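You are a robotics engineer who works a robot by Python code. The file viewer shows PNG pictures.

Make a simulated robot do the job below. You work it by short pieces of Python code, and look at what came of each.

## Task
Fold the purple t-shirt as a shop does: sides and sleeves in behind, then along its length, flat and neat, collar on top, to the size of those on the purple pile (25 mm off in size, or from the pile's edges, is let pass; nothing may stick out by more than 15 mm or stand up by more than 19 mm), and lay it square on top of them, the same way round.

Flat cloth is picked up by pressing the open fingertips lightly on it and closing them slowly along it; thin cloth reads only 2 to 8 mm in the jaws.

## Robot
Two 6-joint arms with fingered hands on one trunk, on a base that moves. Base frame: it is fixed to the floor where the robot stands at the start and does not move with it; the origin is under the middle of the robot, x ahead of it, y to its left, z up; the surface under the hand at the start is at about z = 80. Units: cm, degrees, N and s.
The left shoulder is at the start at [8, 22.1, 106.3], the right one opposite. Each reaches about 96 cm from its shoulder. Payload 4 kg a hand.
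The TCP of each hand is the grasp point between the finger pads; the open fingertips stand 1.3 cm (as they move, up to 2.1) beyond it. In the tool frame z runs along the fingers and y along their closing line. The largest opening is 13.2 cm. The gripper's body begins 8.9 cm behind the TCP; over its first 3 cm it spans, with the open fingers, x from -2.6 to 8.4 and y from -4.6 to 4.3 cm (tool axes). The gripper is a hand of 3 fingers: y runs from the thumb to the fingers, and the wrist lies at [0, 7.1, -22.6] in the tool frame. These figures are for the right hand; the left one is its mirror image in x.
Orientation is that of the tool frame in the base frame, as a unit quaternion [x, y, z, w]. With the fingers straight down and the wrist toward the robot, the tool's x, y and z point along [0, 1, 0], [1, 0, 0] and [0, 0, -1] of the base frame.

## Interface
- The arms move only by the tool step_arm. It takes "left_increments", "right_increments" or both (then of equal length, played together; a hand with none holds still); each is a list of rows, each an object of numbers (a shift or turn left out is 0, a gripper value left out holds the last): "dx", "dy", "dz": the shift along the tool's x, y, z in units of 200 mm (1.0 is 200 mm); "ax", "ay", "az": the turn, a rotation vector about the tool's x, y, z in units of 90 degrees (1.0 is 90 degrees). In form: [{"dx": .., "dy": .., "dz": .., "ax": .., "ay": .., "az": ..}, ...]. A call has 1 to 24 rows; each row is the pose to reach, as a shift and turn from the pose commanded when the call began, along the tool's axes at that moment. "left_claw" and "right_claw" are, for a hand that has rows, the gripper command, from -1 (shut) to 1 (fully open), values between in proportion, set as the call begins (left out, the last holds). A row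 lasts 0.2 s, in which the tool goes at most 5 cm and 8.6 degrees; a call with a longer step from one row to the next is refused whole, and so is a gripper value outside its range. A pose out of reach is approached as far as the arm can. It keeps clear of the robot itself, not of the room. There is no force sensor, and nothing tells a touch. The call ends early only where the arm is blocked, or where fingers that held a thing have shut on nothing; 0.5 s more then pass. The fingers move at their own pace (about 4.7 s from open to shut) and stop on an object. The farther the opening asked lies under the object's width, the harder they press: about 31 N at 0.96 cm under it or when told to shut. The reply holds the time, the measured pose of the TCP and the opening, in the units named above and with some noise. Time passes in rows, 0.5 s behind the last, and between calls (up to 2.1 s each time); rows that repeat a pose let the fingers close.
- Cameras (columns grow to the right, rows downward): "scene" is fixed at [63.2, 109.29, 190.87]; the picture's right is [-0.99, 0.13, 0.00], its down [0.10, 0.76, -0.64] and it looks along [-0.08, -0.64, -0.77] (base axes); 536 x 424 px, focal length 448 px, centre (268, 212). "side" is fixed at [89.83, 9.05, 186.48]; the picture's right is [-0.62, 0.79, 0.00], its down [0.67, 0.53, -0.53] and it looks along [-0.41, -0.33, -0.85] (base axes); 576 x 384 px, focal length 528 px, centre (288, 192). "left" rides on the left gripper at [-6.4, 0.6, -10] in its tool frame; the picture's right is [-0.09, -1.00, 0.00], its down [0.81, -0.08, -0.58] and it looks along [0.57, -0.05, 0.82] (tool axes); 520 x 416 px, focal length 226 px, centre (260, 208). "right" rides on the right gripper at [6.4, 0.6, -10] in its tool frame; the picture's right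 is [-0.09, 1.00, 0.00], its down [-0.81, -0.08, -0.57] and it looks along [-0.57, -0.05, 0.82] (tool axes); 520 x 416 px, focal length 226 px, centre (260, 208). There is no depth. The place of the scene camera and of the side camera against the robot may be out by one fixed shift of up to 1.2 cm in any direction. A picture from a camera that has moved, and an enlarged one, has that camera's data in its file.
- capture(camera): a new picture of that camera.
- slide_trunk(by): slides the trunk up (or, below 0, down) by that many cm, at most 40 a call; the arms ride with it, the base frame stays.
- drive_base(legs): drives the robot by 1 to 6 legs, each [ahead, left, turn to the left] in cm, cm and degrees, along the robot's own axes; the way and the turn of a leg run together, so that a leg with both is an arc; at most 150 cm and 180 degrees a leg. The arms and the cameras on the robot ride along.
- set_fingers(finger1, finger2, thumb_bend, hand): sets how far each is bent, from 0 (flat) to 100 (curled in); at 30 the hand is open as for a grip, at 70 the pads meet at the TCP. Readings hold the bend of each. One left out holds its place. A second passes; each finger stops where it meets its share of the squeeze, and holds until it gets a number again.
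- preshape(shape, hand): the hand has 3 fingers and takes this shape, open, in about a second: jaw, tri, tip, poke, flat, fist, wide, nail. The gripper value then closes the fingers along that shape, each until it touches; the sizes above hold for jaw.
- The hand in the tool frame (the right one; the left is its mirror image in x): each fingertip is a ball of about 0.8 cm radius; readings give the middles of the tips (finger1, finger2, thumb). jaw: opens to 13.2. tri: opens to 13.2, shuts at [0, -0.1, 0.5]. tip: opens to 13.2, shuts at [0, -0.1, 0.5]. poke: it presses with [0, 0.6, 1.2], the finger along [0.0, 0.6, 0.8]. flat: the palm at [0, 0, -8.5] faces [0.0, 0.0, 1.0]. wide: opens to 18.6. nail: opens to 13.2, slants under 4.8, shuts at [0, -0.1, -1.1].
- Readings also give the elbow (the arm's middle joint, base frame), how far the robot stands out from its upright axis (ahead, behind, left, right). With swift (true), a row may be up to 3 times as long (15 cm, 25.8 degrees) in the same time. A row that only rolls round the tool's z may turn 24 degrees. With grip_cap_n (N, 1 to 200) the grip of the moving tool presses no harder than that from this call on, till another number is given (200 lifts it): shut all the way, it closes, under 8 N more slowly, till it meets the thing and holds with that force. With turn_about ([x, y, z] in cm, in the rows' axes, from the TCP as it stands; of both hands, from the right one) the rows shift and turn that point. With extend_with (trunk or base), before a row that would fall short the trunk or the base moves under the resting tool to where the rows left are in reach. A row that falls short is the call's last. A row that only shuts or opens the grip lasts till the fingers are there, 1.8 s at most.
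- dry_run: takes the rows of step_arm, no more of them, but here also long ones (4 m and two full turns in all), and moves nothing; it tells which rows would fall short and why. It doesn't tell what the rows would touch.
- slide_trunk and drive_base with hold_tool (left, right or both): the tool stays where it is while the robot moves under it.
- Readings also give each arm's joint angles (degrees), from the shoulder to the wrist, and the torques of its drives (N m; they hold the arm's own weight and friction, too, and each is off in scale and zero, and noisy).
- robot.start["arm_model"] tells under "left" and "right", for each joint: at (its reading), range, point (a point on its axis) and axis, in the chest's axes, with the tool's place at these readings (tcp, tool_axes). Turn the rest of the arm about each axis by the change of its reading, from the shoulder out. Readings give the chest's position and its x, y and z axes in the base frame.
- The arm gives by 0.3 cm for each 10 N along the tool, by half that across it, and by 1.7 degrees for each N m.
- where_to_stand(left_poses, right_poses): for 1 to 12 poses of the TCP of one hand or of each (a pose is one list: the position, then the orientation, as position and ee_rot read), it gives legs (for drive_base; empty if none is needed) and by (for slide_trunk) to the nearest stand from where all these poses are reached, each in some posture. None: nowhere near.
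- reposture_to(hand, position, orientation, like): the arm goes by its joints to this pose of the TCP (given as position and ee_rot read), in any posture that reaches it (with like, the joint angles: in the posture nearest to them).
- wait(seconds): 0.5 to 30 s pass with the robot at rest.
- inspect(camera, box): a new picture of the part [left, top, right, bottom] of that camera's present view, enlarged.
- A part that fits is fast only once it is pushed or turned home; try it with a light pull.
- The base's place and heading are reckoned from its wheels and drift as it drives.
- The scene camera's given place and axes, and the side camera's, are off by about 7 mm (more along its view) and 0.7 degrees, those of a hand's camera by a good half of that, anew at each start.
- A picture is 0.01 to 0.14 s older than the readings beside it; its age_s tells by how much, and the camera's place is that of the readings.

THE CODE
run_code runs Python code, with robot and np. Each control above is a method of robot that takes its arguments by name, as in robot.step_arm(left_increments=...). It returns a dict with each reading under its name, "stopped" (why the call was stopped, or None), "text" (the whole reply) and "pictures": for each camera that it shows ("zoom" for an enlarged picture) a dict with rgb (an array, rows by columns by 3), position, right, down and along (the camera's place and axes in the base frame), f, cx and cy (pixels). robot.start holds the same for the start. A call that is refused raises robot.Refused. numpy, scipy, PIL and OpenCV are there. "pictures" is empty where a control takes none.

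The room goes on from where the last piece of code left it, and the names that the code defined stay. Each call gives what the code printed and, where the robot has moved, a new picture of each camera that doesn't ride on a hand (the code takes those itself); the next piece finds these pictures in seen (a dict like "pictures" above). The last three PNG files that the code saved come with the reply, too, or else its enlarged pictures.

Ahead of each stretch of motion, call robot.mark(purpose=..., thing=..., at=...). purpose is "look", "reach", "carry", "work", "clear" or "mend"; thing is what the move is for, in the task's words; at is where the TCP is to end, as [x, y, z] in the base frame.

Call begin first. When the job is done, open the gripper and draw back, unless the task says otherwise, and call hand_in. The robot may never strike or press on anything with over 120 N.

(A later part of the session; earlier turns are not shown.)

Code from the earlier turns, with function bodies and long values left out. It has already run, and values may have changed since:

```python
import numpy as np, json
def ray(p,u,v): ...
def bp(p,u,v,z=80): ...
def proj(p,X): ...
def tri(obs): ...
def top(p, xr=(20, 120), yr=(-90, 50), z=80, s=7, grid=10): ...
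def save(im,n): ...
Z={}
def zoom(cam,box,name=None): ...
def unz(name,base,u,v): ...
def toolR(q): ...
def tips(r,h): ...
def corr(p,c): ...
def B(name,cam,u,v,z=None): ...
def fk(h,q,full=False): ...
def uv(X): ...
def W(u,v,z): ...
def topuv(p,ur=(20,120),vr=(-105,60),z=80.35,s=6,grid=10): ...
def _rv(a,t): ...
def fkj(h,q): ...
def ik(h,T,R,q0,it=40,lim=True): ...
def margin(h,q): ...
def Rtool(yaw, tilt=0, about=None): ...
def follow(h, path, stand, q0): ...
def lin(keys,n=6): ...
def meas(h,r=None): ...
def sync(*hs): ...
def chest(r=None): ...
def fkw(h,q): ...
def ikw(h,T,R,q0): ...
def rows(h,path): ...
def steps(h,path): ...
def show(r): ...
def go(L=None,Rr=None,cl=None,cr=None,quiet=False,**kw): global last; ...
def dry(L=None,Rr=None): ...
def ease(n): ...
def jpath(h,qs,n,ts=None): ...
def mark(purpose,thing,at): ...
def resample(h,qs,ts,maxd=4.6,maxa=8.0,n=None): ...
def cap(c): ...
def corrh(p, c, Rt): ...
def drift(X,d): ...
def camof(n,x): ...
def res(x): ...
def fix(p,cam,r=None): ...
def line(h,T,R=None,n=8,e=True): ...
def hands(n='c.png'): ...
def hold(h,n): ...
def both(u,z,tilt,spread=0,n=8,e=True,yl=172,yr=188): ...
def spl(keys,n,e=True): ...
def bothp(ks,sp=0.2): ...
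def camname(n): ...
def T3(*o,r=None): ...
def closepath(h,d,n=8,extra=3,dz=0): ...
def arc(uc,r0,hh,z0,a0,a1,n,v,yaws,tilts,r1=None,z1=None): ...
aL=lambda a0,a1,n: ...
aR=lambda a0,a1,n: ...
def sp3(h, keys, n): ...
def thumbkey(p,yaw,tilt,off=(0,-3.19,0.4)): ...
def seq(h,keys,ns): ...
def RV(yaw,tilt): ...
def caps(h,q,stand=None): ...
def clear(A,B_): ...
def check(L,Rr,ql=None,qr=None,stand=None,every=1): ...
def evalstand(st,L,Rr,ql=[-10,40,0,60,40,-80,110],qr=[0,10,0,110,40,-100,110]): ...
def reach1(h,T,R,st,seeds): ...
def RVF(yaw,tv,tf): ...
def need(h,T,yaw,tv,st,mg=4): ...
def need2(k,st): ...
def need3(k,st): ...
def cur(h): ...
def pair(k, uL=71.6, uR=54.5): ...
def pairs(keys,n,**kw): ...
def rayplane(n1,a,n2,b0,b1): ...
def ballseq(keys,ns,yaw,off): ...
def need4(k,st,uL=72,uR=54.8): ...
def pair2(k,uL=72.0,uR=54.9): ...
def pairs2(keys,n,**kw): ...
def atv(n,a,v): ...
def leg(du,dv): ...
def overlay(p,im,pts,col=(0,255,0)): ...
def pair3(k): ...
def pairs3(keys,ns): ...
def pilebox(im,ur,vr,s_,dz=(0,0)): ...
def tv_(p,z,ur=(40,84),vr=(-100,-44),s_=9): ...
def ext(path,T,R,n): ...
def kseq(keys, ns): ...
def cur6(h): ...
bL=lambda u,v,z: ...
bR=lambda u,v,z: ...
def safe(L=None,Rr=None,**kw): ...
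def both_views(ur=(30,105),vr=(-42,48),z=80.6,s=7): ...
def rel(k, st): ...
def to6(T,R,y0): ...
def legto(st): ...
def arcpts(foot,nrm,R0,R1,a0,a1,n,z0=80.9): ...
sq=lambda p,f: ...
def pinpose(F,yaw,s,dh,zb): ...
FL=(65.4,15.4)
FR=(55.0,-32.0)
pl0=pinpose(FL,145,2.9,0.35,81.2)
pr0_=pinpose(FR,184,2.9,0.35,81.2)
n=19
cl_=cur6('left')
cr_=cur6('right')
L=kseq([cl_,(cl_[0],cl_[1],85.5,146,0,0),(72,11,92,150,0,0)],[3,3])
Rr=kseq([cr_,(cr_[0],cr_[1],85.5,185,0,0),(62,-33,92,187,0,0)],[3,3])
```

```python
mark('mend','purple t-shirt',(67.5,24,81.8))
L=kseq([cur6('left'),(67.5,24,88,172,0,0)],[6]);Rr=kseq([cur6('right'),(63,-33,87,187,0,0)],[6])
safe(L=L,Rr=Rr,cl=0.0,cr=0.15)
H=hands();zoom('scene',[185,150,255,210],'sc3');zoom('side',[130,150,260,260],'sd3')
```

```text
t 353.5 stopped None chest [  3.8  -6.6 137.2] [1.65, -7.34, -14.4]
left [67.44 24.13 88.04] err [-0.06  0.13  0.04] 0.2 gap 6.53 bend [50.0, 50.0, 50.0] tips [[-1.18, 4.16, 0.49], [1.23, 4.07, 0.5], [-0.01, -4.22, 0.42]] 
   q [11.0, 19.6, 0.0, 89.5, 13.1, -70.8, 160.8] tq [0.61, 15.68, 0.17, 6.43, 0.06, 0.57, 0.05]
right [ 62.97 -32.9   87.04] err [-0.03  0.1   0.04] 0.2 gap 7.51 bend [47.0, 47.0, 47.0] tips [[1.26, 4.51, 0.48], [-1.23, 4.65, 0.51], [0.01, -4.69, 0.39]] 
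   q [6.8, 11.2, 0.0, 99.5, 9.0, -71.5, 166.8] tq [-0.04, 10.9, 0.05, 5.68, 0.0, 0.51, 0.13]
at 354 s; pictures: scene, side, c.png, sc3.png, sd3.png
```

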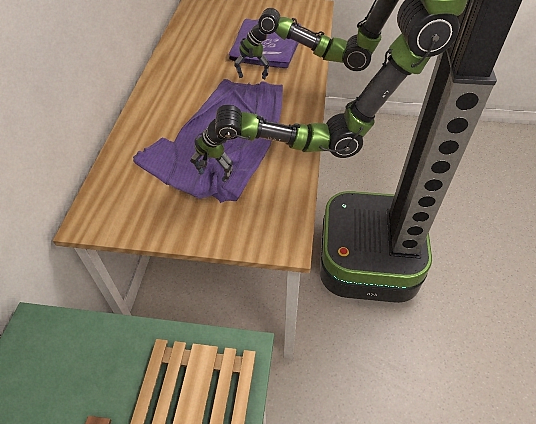

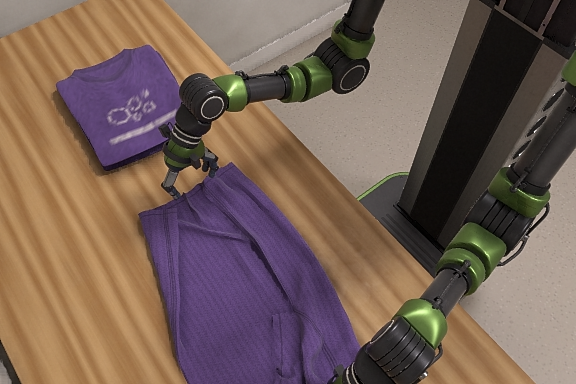

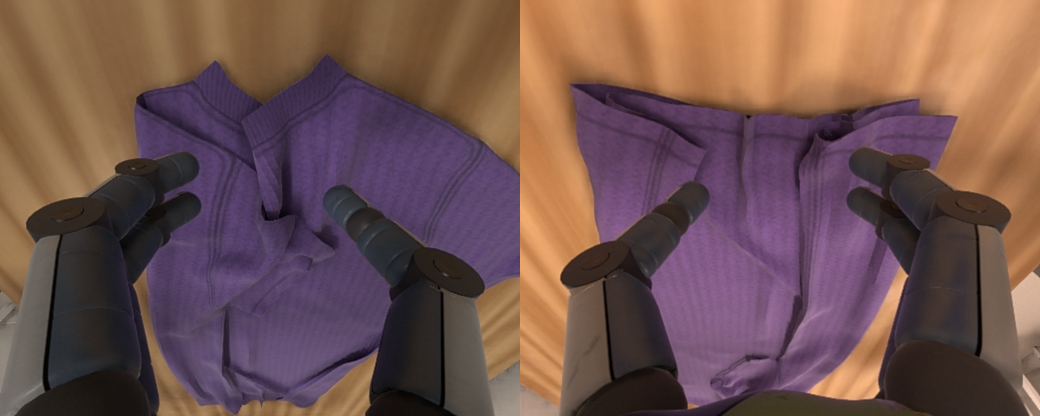

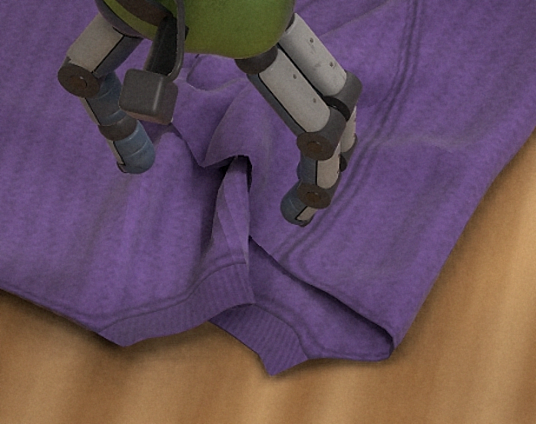

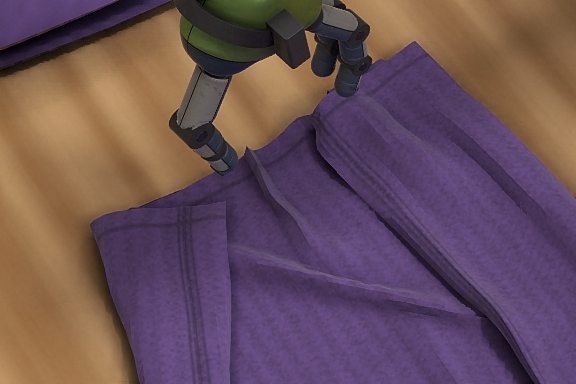

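```python
zoom('right',[210,70,450,230],'r1');zoom('scene',[232,66,292,100],'sc4')
pL=fix(H['left'],'left');pR=fix(H['right'],'right')
for n,x,y,z in(('near tip',215,60,80.6),('far tip',327,55,80.8),('pleat front',243,120,81.8),('pleat root',263,104,80.6),('corner',138,97,81),('S',238,158,81)):print(n,uv(bp(pL,x,y,z)).round(1))
for n,x,y,z in(('near corner',437,116,81),('flap edge',283,160,81.8),('ridge',228,116,81.5),('far flap',188,150,81.2),('far corner',51,84,81)):print(n,uv(bp(pR,x,y,z)).round(1))
```

```text
near tip [64.7 30.1]
far tip [71.8 30.1]
pleat front [66.3 26.6]
pleat root [67.7 27.3]
corner [59.2 28.2]
S [65.6 23.5]
near corner [ 51.  -35.7]
flap edge [ 61.2 -32.6]
ridge [ 65.1 -35.4]
far flap [ 68.2 -32.9]
far corner [ 76.3 -36.9]
at 354 s; pictures: r1.png, sc4.png
```

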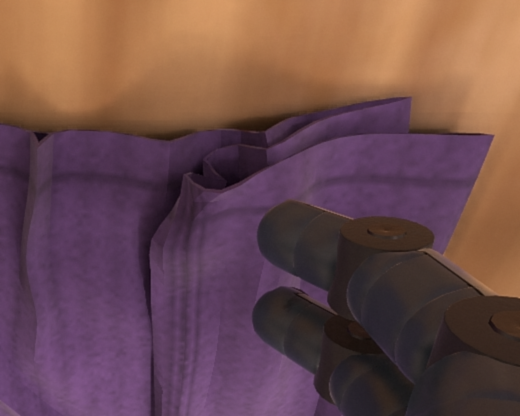

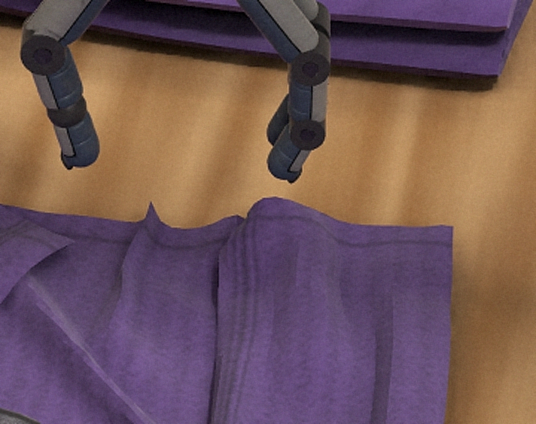

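```python
Rs=Rtool(175,-1.2)
L=ext(line('left',(66.7,25.2,84),Rs,3),(66.7,25.2,81.62),Rs,3)
safe(L=L,cl=0.2)
zoom('left',[60,20,460,340],'l1');
```

```text
t 355.1 stopped None chest [  3.8  -6.6 137.2] [1.65, -7.34, -14.4]
left [66.68 25.3  81.7 ] err [-0.02  0.1   0.08] 0.4 gap 7.85 bend [46.0, 46.0, 46.0] tips [[-1.16, 4.71, 0.48], [1.21, 4.78, 0.51], [0.02, -4.83, 0.36]] 
   q [12.0, 18.1, 0.0, 81.3, 12.5, -62.2, 160.8] tq [0.09, 15.19, 0.22, 6.13, 0.28, 0.5, 0.01]
right [ 62.96 -32.91  87.05] err [-0.04  0.09  0.05] 0.2 gap 7.51 bend [47.0, 47.0, 47.0] tips [[1.26, 4.51, 0.48], [-1.23, 4.65, 0.51], [0.01, -4.69, 0.39]] 
   q [6.8, 11.2, 0.0, 99.5, 9.0, -71.5, 166.8] tq [0.45, 11.3, 0.12, 5.9, 0.06, 0.55, 0.19]
at 355 s; pictures: scene, side, l1.png
```

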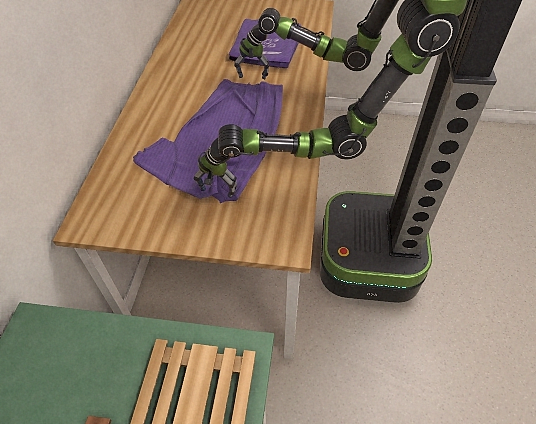

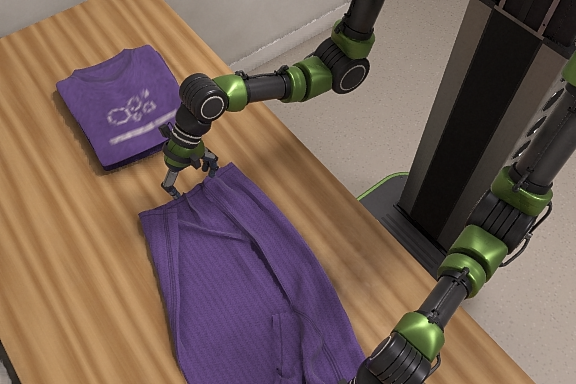

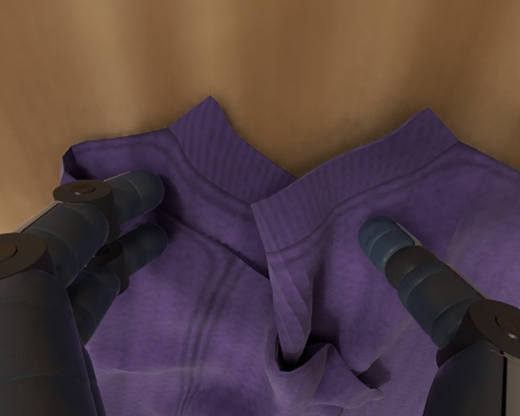

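```python
Rs=Rtool(175,-1.6)
go(L=line('left',(66.7,25.2,81.38),Rs,2),quiet=True)
go(L=line('left',(66.8,25.2,81.38),Rtool(175,-1.1),6),cl=1)
zoom('left',[0,20,520,340],'l1');both_views(ur=(35,112))
```

```text
t 357.8 stopped None chest [  3.8  -6.7 137.2] [1.65, -7.34, -14.4]
left [66.83 25.29 81.6 ] err [0.03 0.09 0.22] 0.0 gap 13.16 bend [29.0, 30.0, 28.0] tips [[-1.18, 7.38, 0.63], [1.2, 7.31, 0.5], [-0.01, -7.61, 0.43]] 
   q [11.9, 18.2, 0.0, 80.8, 12.3, -61.7, 160.7] tq [-0.03, 12.73, 0.05, 5.4, 0.08, 0.16, -0.06]
right [ 62.94 -32.93  87.05] err [-0.06  0.07  0.05] 0.2 gap 7.51 bend [47.0, 47.0, 47.0] tips [[1.26, 4.51, 0.48], [-1.23, 4.65, 0.51], [0.01, -4.69, 0.39]] 
   q [6.8, 11.2, 0.0, 99.5, 9.0, -71.4, 166.8] tq [-0.08, 10.88, -0.18, 5.53, 0.03, 0.32, 0.17]
at 358 s; pictures: scene, side, sc2.png, sd1.png, t.png
```

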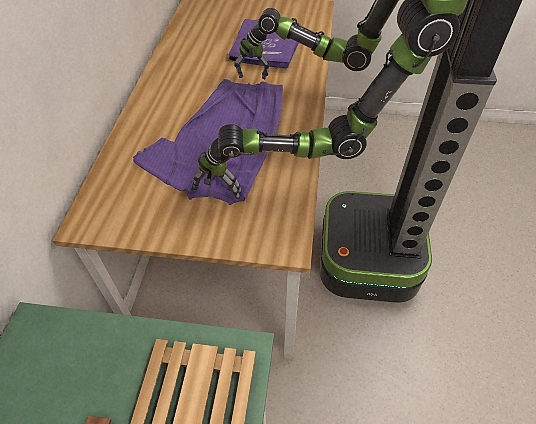

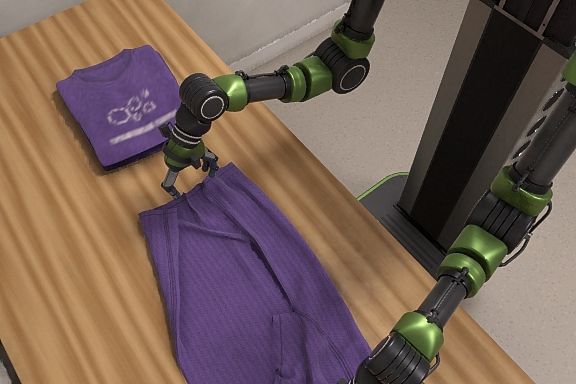

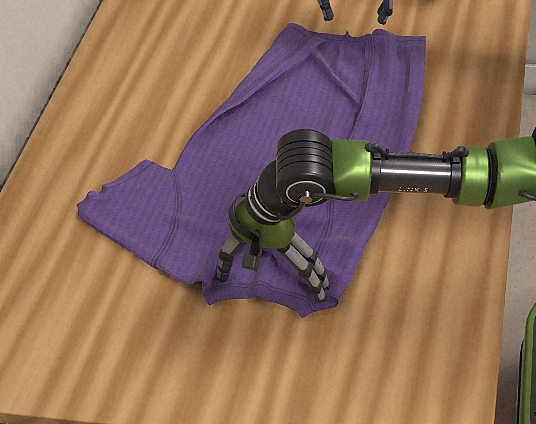

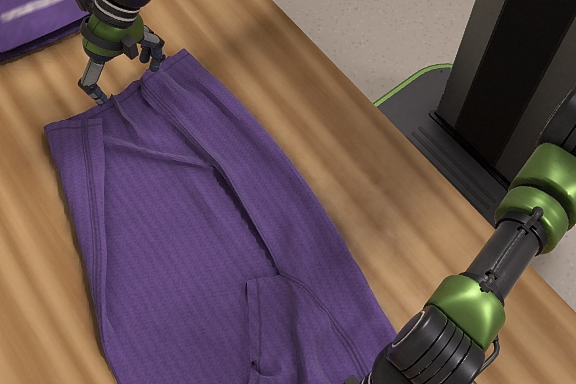

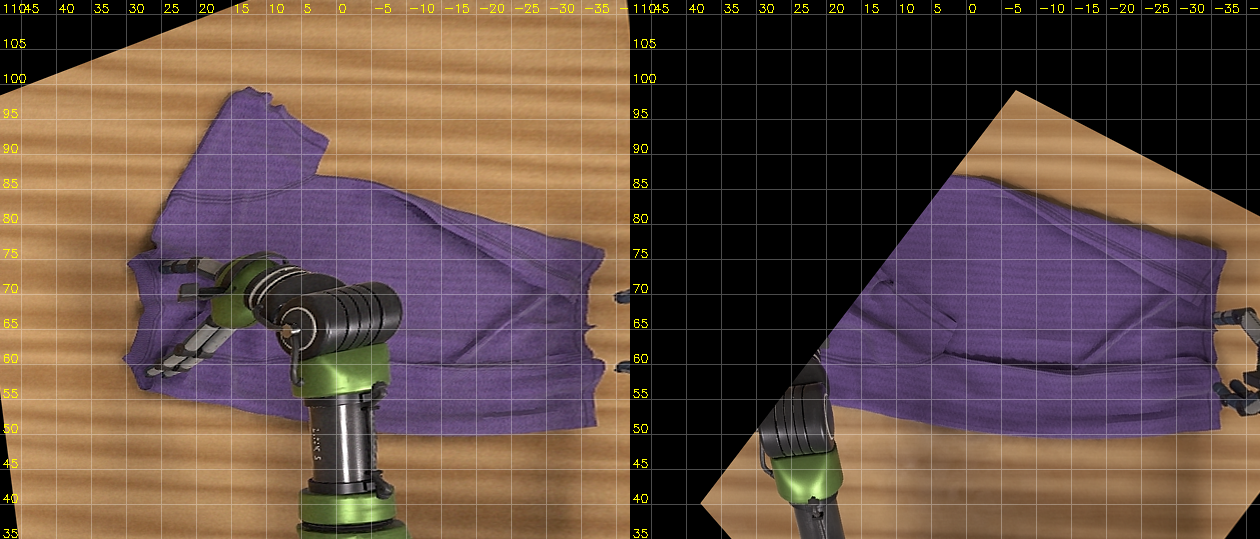

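```python
mark('reach','purple t-shirt',(98,13,81.5))
L=kseq([cur6('left'),(66.8,25,85.5,174,0,0),(70,19,89,168,0,0)],[3,4])
safe(L=L,cr=-0.55,Rr=kseq([cur6('right'),(58,-32,88,186,0,0)],[7]))
zoom('left',[100,60,420,320],'l1');both_views(ur=(35,112));zoom('scene',[185,140,255,205],'sc3');
```

```text
t 360.1 stopped None chest [  3.8  -6.7 137.2] [1.65, -7.34, -14.4]
left [69.94 19.06 89.08] err [-0.06  0.06  0.08] 0.2 gap 13.16 bend [30.0, 30.0, 30.0] tips [[-1.26, 7.38, 0.51], [1.21, 7.33, 0.58], [0.04, -7.55, 0.41]] 
   q [5.4, 23.0, 0.0, 86.2, 12.1, -70.8, 162.5] tq [-0.25, 17.73, 0.34, 6.78, 0.16, 0.43, 0.08]
right [ 57.96 -31.91  88.08] err [-0.04  0.09  0.08] 0.3 gap 2.94 bend [61.0, 61.0, 61.0] tips [[1.19, 2.26, 0.56], [-1.28, 2.36, 0.46], [-0.01, -2.39, 0.37]] 
   q [6.1, 4.2, 0.0, 110.2, 8.0, -74.8, 168.5] tq [-0.13, 8.58, -0.18, 6.34, 0.01, 0.34, 0.16]
at 360 s; pictures: scene, side, sd1.png, t.png, sc3.png
```

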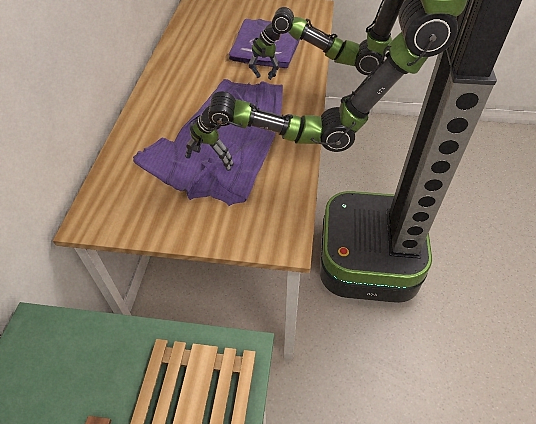

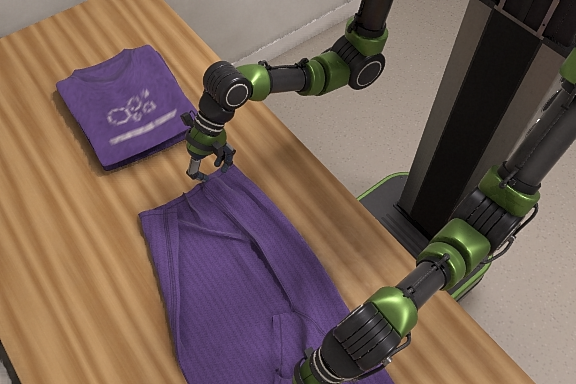

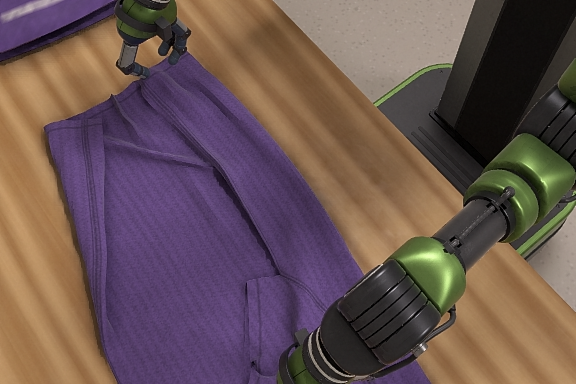

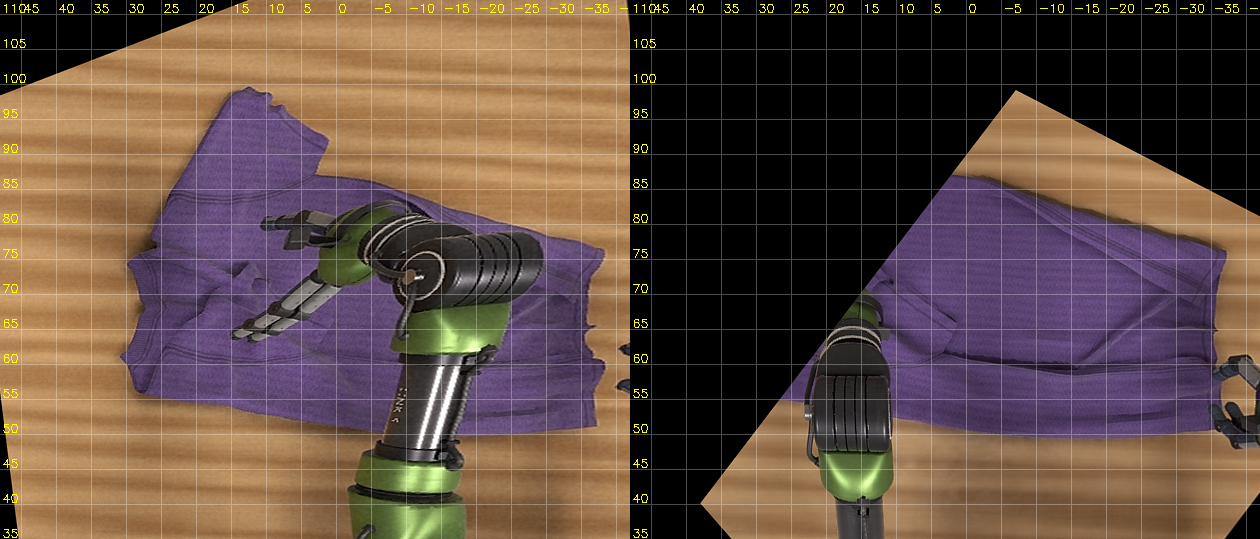

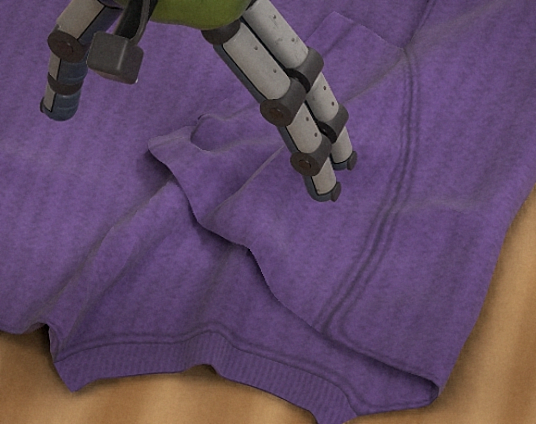

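```python
last=robot.drive_base(legs=[leg(24,0)]);sync();show(last)
L=kseq([cur6('left'),(97.5,13,86,166,0,0)],[6]);Rr=kseq([cur6('right'),(70,-32,86.5,188,0,0)],[6])
check(L,Rr,every=5)
safe(L=L,Rr=Rr,cl=-0.5)
H=hands();zoom('scene',[125,135,185,185],'sc3');zoom('side',[130,175,220,260],'sd3')
```

```text
t 361.9 stopped None chest [ 28.8  -6.5 137.2] [25.06, -13.49, -14.3]
left [94.57 19.25 88.95] err [0. 0. 0.] 0.0 gap 13.16 bend [30.0, 30.0, 30.0] tips [[-1.26, 7.38, 0.51], [1.21, 7.33, 0.58], [0.04, -7.55, 0.41]] 
   q [5.5, 22.7, 0.0, 86.8, 12.2, -71.0, 162.5] tq [0.38, 16.02, 0.47, 6.42, 0.13, 0.45, 0.11]
right [ 82.6  -31.81  87.98] err [0. 0. 0.] 0.0 gap 2.94 bend [61.0, 61.0, 61.0] tips [[1.19, 2.26, 0.56], [-1.28, 2.36, 0.46], [-0.01, -2.39, 0.37]] 
   q [6.1, 4.0, 0.0, 110.6, 7.7, -75.0, 169.0] tq [0.05, 7.41, 0.23, 5.87, 0.01, 0.33, 0.11]
[95.1 18.2 88.5] [  4.  23.  84.  12. -69. 163.] 0.0 [  6.   1. 113.   8. -75. 168.] 0.0 clr 33.2 elb [ 55.  17. 104.] [ 41. -29. 100.]
[97.5 13.  86. ] [ -1.  27.  75.   9. -63. 166.] 0.0 [ 10. -15. 127.  12. -73. 163.] 0.0 clr 33.1 elb [ 56.  15. 105.] [ 30. -28. 100.]
t 363.7 stopped None chest [ 28.2  -6.5 137.2] [25.02, -13.48, -14.3]
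left [97.3  12.98 86.12] err [-0.2  -0.02  0.12] 0.1 gap 3.64 bend [61.0, 61.0, 60.0] tips [[-1.21, 2.32, 0.36], [1.21, 2.43, 0.37], [-0.05, -2.25, 0.19]] 
   q [-1.2, 26.6, 0.0, 75.5, 9.5, -62.9, 165.6] tq [-0.18, 18.81, 0.16, 6.97, 0.16, 0.64, 0.09]
right [ 69.81 -31.98  86.6 ] err [-0.19  0.02  0.1 ] 0.4 gap 2.94 bend [61.0, 61.0, 61.0] tips [[1.19, 2.26, 0.56], [-1.28, 2.36, 0.46], [-0.01, -2.39, 0.37]] 
   q [9.7, -15.5, 0.0, 127.3, 11.6, -72.9, 163.2] tq [-0.16, 2.85, -0.46, 6.02, -0.01, 0.4, 0.2]
at 364 s; pictures: scene, side, c.png, sc3.png, sd3.png
```

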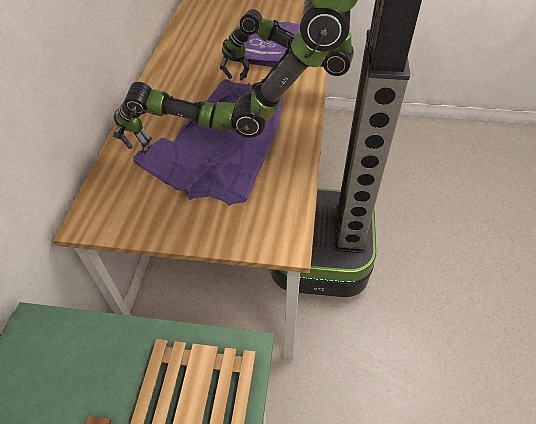

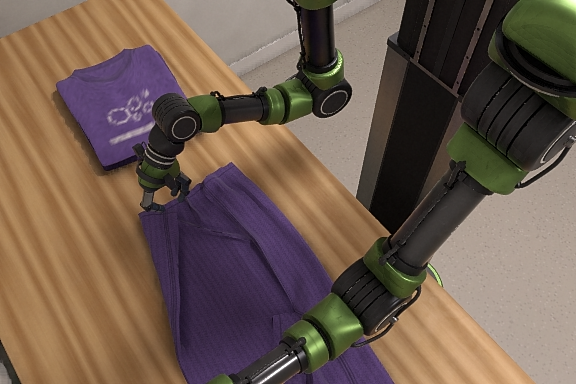

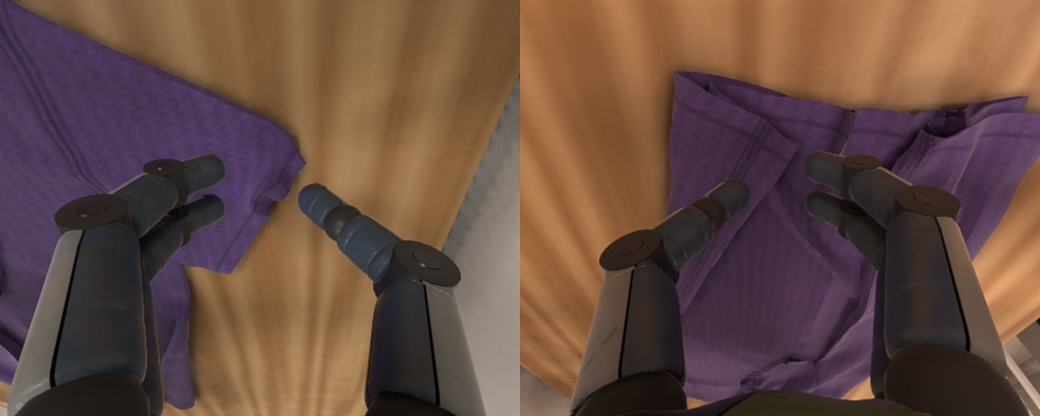

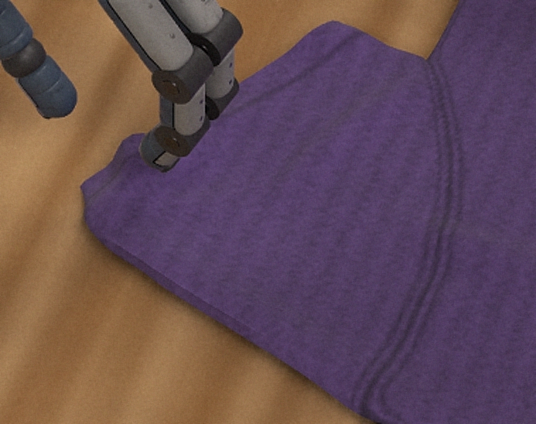

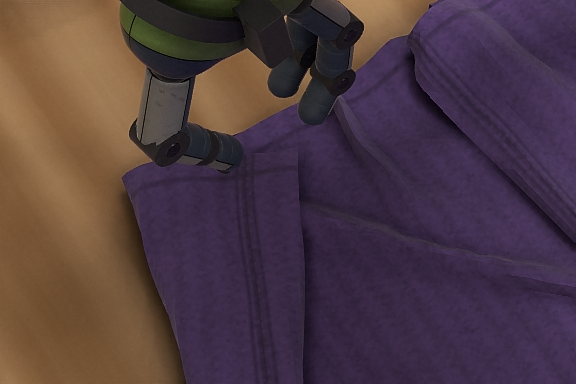

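```python
pL=fix(H['left'],'left');pR=fix(H['right'],'right')
for n,x,y in(('T1',296,139),('T2',306,163),('cuff',285,195),('B',231,274),('top',230,102),('A',190,267)):print(n,uv(bp(pL,x,y,80.7)).round(1))
for n,x,y in(('corner',278,143),('side',240,205),('side2',200,265),('hem',200,100),('fold',156,72)):print(n,uv(bp(pR,x,y,81.2)).round(1))
Z['lH']=H['left'];Z['rH']=H['right']
print(T3(('lH',306,163),('sc3',80,187)),T3(('rH',278,143),('sd3',298,152)))
```

```text
T1 [99.8 14. ]
T2 [100.5  12.1]
cuff [98.7  9.6]
B [92.3  0.9]
top [95.9 17. ]
A [88.5  2.5]
corner [ 68.5 -32.9]
side [ 71.2 -27.5]
side2 [ 75.3 -19.8]
hem [ 73.7 -35.4]
fold [ 76.2 -36.8]
(array([100.59,  11.37,  79.23]), array([0.12, 0.12])) (array([ 68.42, -32.75,  80.88]), array([0.09, 0.09]))
at 364 s; pictures: none, as the robot has not moved
```

```python
L=kseq([cur6('left'),(99.25,13.1,83.3,168,0,0),(99.25,13.1,81.38,168,0,0)],[3,3])
Rr=kseq([cur6('right'),(71.8,-32.0,83.6,196,0,0),(71.8,-32.0,81.75,196,0,0)],[3,3])
safe(L=L,Rr=Rr,cr=-0.6)
H=hands()
```

```text
t 366.3 stopped None chest [ 28.1  -6.6 137.2] [25.02, -13.48, -14.3]
left [99.07 13.06 81.67] err [-0.18 -0.04  0.29] 0.3 gap 3.3 bend [60.0, 60.0, 60.0] tips [[-1.21, 2.49, 0.48], [1.14, 2.36, 0.5], [0.01, -2.64, 0.42]] 
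   q [-1.3, 29.6, 0.0, 63.2, 8.9, -53.3, 166.2] tq [0.91, 17.61, 0.54, 5.01, 0.0, 0.48, -0.07]
right [ 71.68 -32.    81.86] err [-0.12  0.    0.11] 0.2 gap 2.55 bend [62.0, 62.0, 63.0] tips [[1.27, 2.14, 0.49], [-1.24, 2.06, 0.52], [-0.03, -2.21, 0.5]] 
   q [10.8, -13.2, 0.0, 117.4, 17.9, -68.1, 152.3] tq [0.37, 3.93, -0.16, 4.68, 0.19, 0.25, 0.11]
at 366 s; pictures: scene, side, c.png
```

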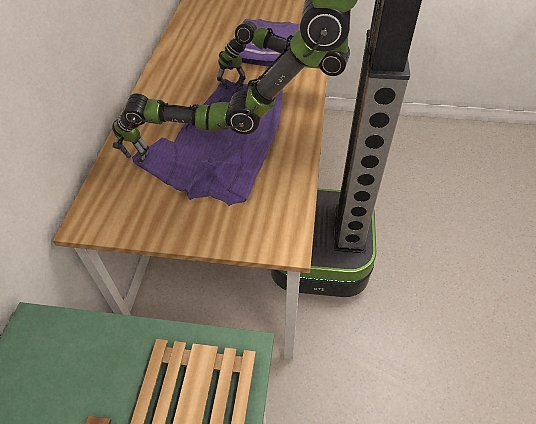

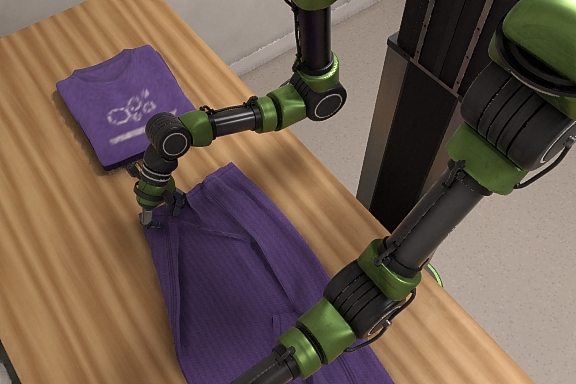

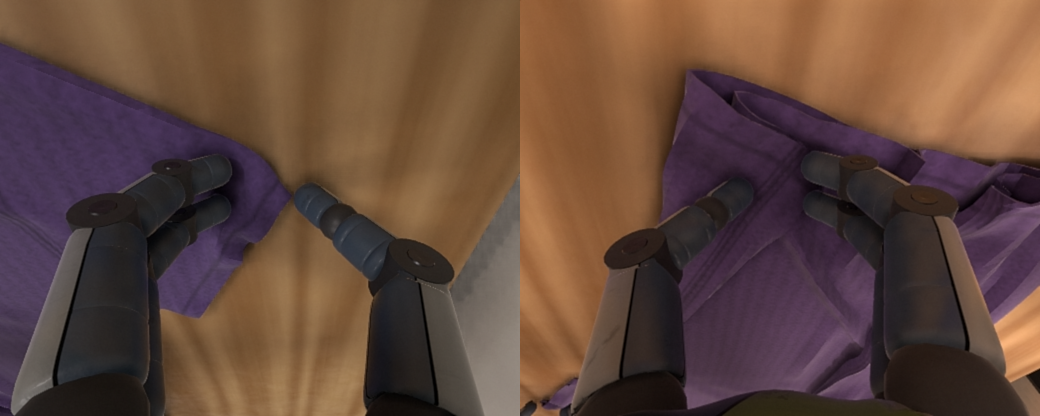

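```python
go(L=line('left',(99.25,13.1,81.33),Rtool(168,-3),1),quiet=True)
go(L=closepath('left',1.65,7,3),Rr=closepath('right',-1.27,6,4),cl=-1,cr=-1)
mark('work','purple t-shirt',(60,15,83.5))
cl_=cur6('left');cr_=cur6('right')
L=kseq([cl_,(cl_[0]+0.8,cl_[1],84,168,0,3)],[3]);Rr=kseq([cr_,(cr_[0]+1.5,cr_[1]-0.5,85.5,196,0,0)],[3])
safe(L=L,Rr=Rr)
H=hands();zoom('side',[130,175,220,260],'sd3');zoom('scene',[125,135,185,185],'sc3');
```

```text
t 369.5 stopped None chest [ 28.1  -6.6 137.2] [25.02, -13.48, -14.3]
left [97.5  13.43 81.66] err [-0.13 -0.01  0.33] 0.4 gap 0.0 bend [72.0, 72.0, 70.0] tips [[-1.26, 0.38, 0.66], [1.26, 0.29, 0.5], [0.02, -0.76, 0.37]] 
   q [-1.1, 28.7, 0.0, 65.1, 8.5, -57.3, 166.6] tq [0.53, 16.06, -0.02, 5.47, -0.04, 0.43, -0.06]
right [ 72.9  -31.65  81.87] err [-0.12  0.    0.12] 0.2 gap 0.0 bend [74.0, 72.0, 70.0] tips [[1.14, -0.04, 0.37], [-1.23, 0.35, 0.52], [-0.05, -0.38, 0.31]] 
   q [9.8, -11.5, 0.0, 115.8, 17.2, -68.0, 153.5] tq [0.55, 2.97, 0.21, 5.87, 0.12, 0.41, 0.09]
t 371.4 stopped None chest [ 28.2  -6.5 137.2] [25.02, -13.48, -14.3]
left [98.27 13.42 84.12] err [-0.16 -0.03  0.12] 0.1 gap 0.0 bend [72.0, 72.0, 70.0] tips [[-1.26, 0.38, 0.66], [1.26, 0.29, 0.5], [0.02, -0.76, 0.37]] 
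   q [-1.0, 25.9, 0.0, 72.6, 8.9, -56.3, 166.3] tq [0.12, 19.03, -0.22, 6.87, 0.11, 0.7, -0.02]
right [ 74.39 -32.13  85.59] err [-0.13  0.02  0.09] 0.2 gap 0.0 bend [75.0, 72.0, 70.0] tips [[1.26, -0.28, 0.32], [-1.23, 0.35, 0.52], [-0.03, -0.34, 0.23]] 
   q [10.2, -8.0, 0.0, 119.0, 16.8, -74.5, 155.1] tq [0.9, 5.45, 0.11, 5.49, 0.21, 0.5, 0.02]
at 371 s; pictures: scene, side, c.png, sd3.png, sc3.png
```

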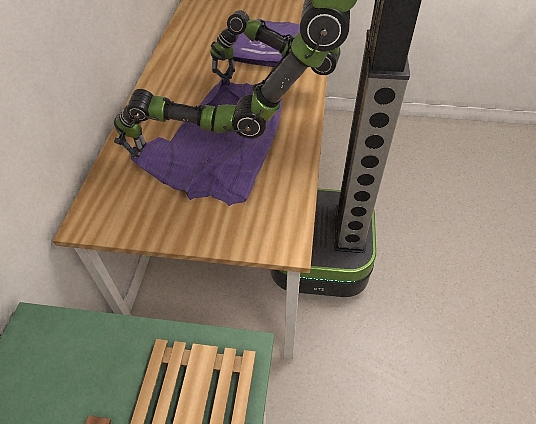

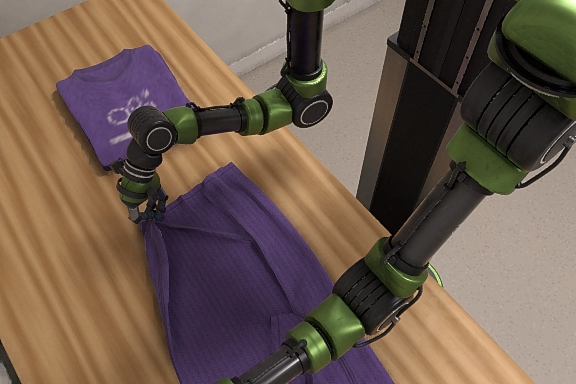

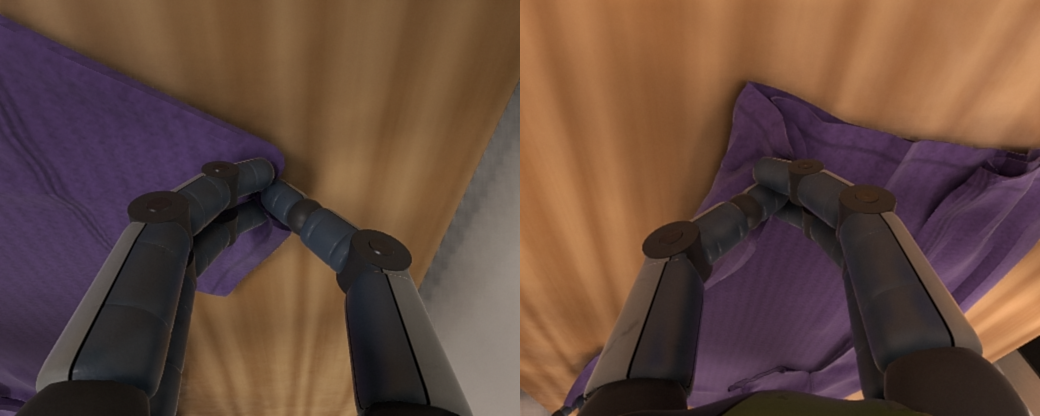

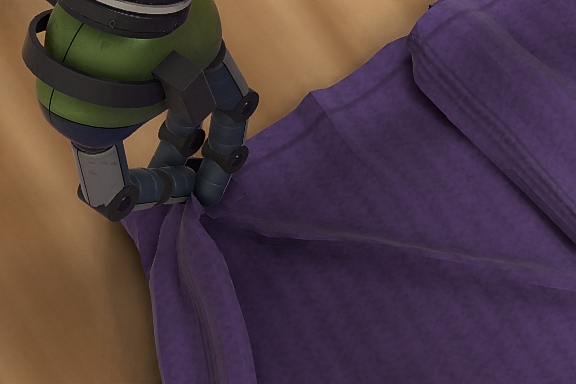

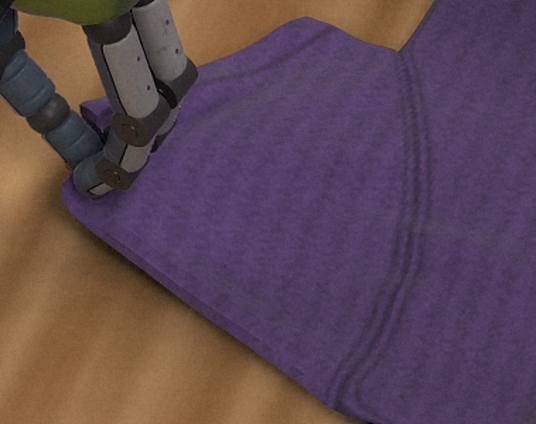

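```python
L=kseq([cur6('left'),(99.5,13.3,84.3,168,0,7),(104.5,12.6,84.3,168,0,18)],[5,6])
Rr=kseq([cur6('right'),(81,-35,86.5,198,0,0),(87.5,-36.3,84.3,198,0,5)],[5,6])
check(L,Rr,every=5)
safe(L=L,Rr=Rr)
both_views(ur=(40,112))
```

```text
[98.5 13.4 84.1] [ -1.  26.  71.   9. -55. 166.] 0.0 [ 11.  -5. 117.  18. -75. 154.] 0.0 clr 33.2 elb [ 56.  15. 105.] [ 36. -29.  99.]
[99.9 13.2 84.3] [ -1.  26.  72.   9. -50. 165.] 0.0 [ 13.   5. 106.  20. -76. 151.] 0.0 clr 33.2 elb [ 55.  15. 105.] [ 43. -30. 100.]
[104.5  12.6  84.3] [ -2.  28.  65.  11. -36. 163.] 0.0 [ 13.   9.  96.  22. -66. 147.] 0.0 clr 33.2 elb [ 57.  15. 106.] [ 46. -31. 101.]
t 374.2 stopped None chest [ 28.3  -6.6 137.2] [25.02, -13.48, -14.3]
left [104.35  12.54  84.47] err [-0.15 -0.06  0.17] 0.3 gap 0.0 bend [72.0, 72.0, 70.0] tips [[-1.26, 0.38, 0.66], [1.26, 0.29, 0.5], [0.02, -0.76, 0.37]] 
   q [-2.0, 27.0, 0.0, 66.8, 10.5, -36.7, 163.0] tq [0.27, 18.68, 0.04, 7.8, 0.04, 0.96, -0.06]
right [ 87.41 -36.3   84.42] err [-0.09  0.    0.12] 0.2 gap 0.0 bend [75.0, 72.0, 70.0] tips [[1.2, -0.37, 0.31], [-1.23, 0.35, 0.52], [-0.07, -0.22, 0.18]] 
   q [13.5, 9.0, 0.0, 96.9, 22.5, -66.5, 146.6] tq [0.63, 9.88, 0.23, 6.52, 0.17, 0.6, -0.01]
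at 375 s; pictures: scene, side, sc2.png, sd1.png, t.png
```

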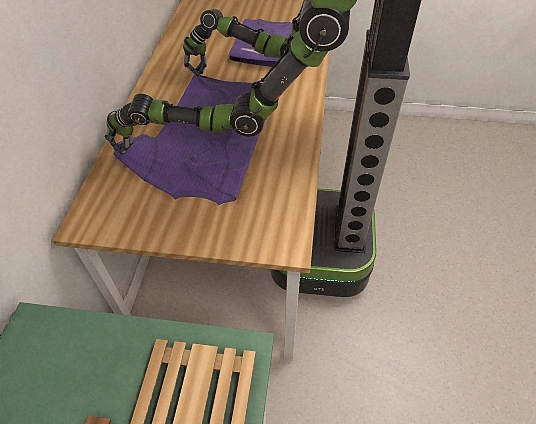

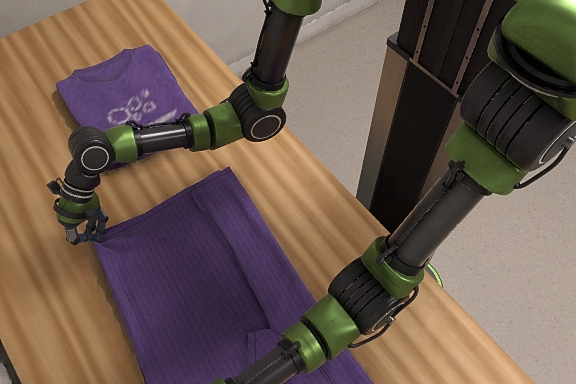

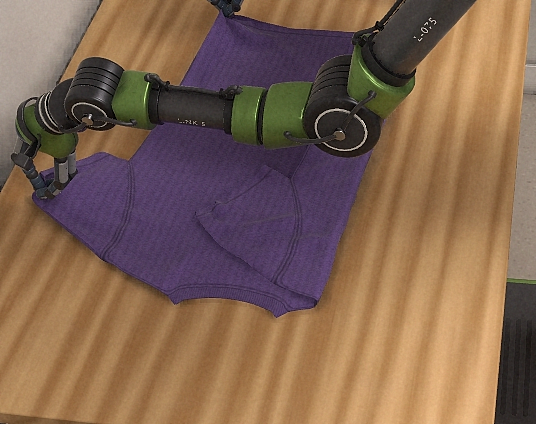

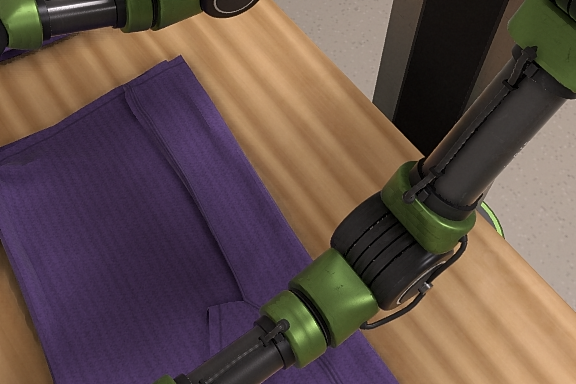

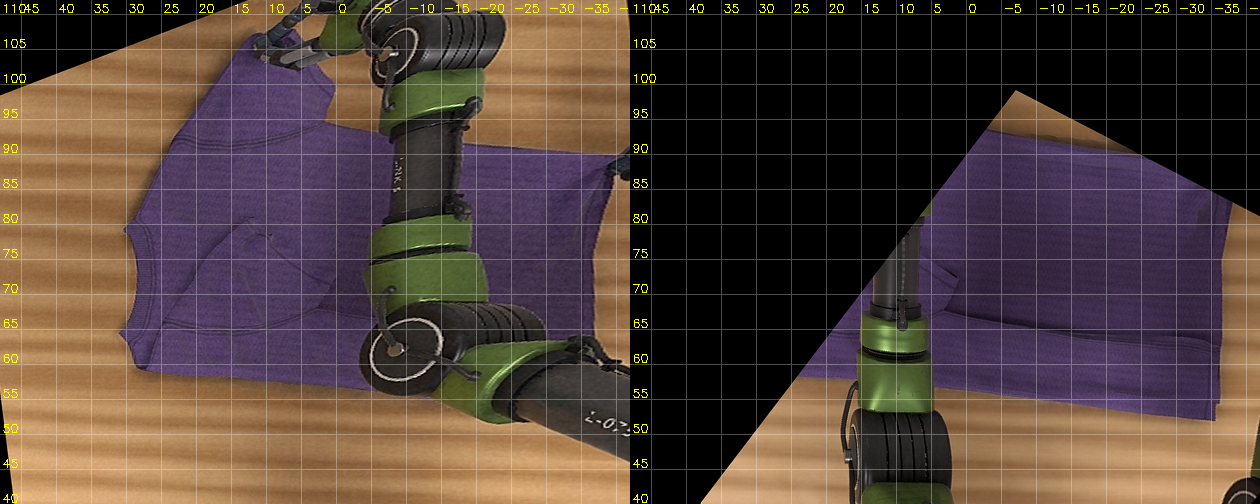

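```python
nrm=(-0.994,0.111)
aL_=arcpts((83.65,14.85),nrm,21.1,16.8,9.5,158,22);aR_=arcpts((78.1,-35.2),nrm,10.0,7.6,20,147,22)
tt=np.array(ease(22))
L=[(sq(p,1-0.1*np.sin(np.pi*(i+1)/22)),RVF(168-2*t,0,18*(1-t)+10*t)) for i,(p,t) in enumerate(zip(aL_,tt))]
Rr=[(p,RVF(198-8*t,0,5*(1-t)+5*t)) for p,t in zip(aR_,tt)]
check(L,Rr,every=4)
safe(L=L,Rr=Rr)
both_views(ur=(40,100))
```

```text
[104.   12.6  85.7] [ -2.  27.  69.  10. -39. 163.] 0.0 [ 13.   9.  97.  22. -67. 147.] 0.0 clr 33.2 elb [ 56.  15. 105.] [ 45. -31. 101.]
[100.   13.   92.1] [ -1.  22.  88.   9. -54. 166.] 0.0 [ 13.   7. 105.  20. -71. 150.] 0.0 clr 33.2 elb [ 53.  15. 104.] [ 44. -30. 100.]
[91.2 14.  97.1] [ -0.  13. 110.   9. -69. 167.] 0.0 [ 14.   2. 114.  19. -75. 153.] 0.0 clr 33.2 elb [ 48.  16. 102.] [ 41. -30. 100.]
[80.3 15.2 97.3] [  2.  -1. 129.  11. -76. 166.] 0.0 [ 14.  -5. 121.  19. -75. 154.] 0.0 clr 33.2 elb [ 39.  16. 100.] [ 37. -29.  99.]
[72.1 16.1 93.2] [  5. -15. 136.  14. -71. 161.] 0.0 [ 15. -11. 124.  18. -72. 154.] 0.0 clr 31.8 elb [ 30.  15. 100.] [ 33. -28. 100.]
[68.5 16.5 88.2] [  7. -23. 133.  16. -62. 157.] 0.0 [ 15. -15. 123.  18. -67. 154.] 0.0 clr 30.7 elb [ 25.  14. 101.] [ 31. -27. 100.]
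[68.2 16.6 87.2] [  7. -24. 132.  17. -61. 156.] 0.0 [ 15. -15. 123.  18. -67. 154.] 0.0 clr 30.6 elb [ 24.  14. 101.] [ 30. -27. 100.]
t 379.4 stopped None chest [ 28.   -6.5 137.2] [25.02, -13.48, -14.3]
left [67.99 16.57 87.27] err [-0.17 -0.01  0.08] 0.2 gap 0.0 bend [72.0, 72.0, 70.0] tips [[-1.18, 0.23, 0.56], [1.26, 0.29, 0.5], [0.02, -0.76, 0.37]] 
   q [6.9, -24.6, 0.0, 132.3, 16.7, -60.3, 155.9] tq [-0.05, 1.14, -0.03, 7.08, 0.09, 0.71, 0.04]
right [ 71.66 -34.5   85.14] err [-0.11 -0.    0.1 ] 0.1 gap 0.0 bend [75.0, 72.0, 70.0] tips [[1.2, -0.37, 0.31], [-1.23, 0.35, 0.52], [-0.07, -0.22, 0.18]] 
   q [15.3, -15.1, 0.0, 123.2, 18.4, -66.8, 153.7] tq [0.06, 2.57, -0.25, 5.69, 0.1, 0.57, 0.08]
at 380 s; pictures: scene, side, sc2.png, sd1.png, t.png
```

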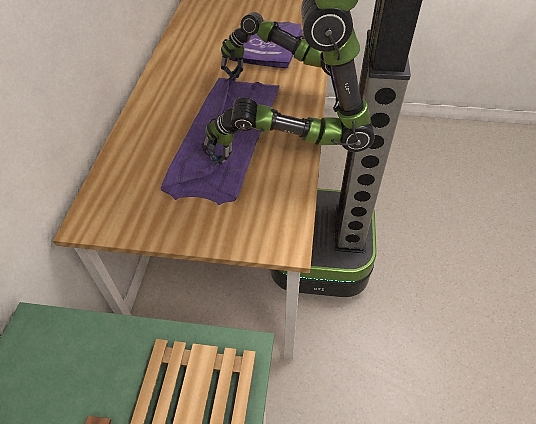

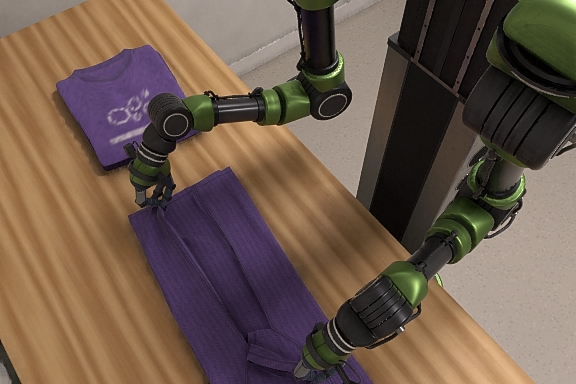

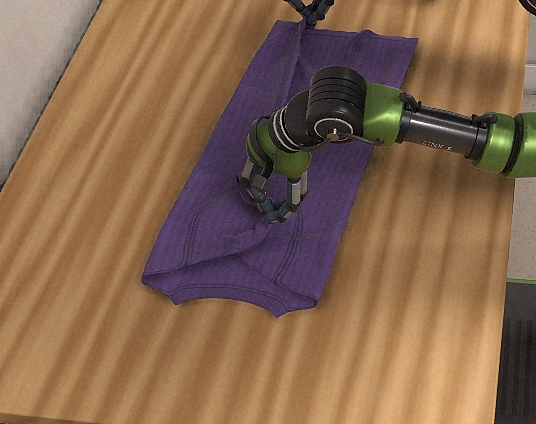

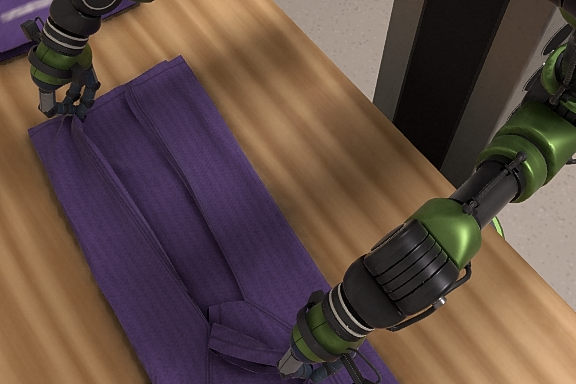

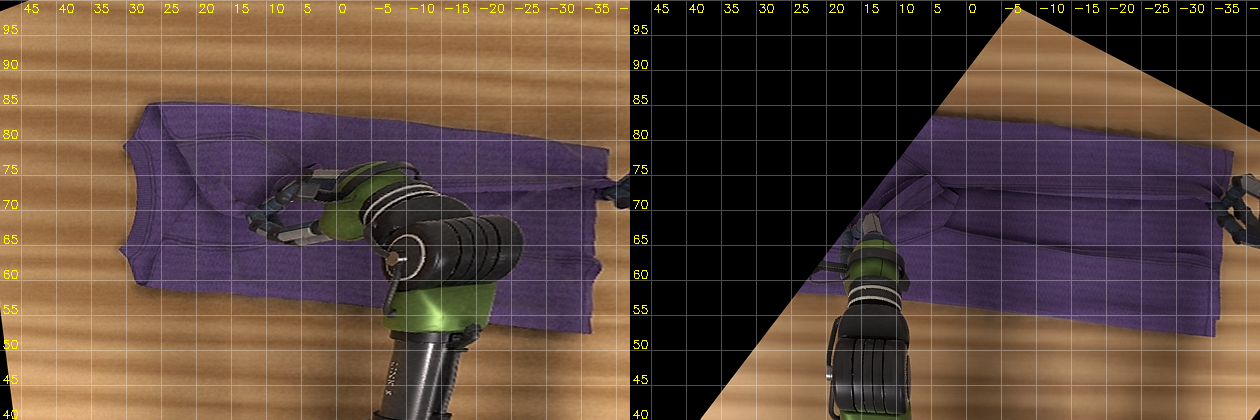

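```python
L=kseq([cur6('left'),(65.6,16.8,83.6,166,0,8)],[4]);Rr=kseq([cur6('right'),(69.8,-34.2,82.9,190,0,3)],[4])
safe(L=L,Rr=Rr,quiet=True)
zoom('scene',[150,70,300,215],'sc2');a=topuv(fix(Z['sc2'],'scene'),ur=(45,92),vr=(-42,36),z=80.7,s=12,grid=5);save(a,'t.png')
H=hands()
```

```text
at 382 s; pictures: scene, side, sc2.png, t.png, c.png
```

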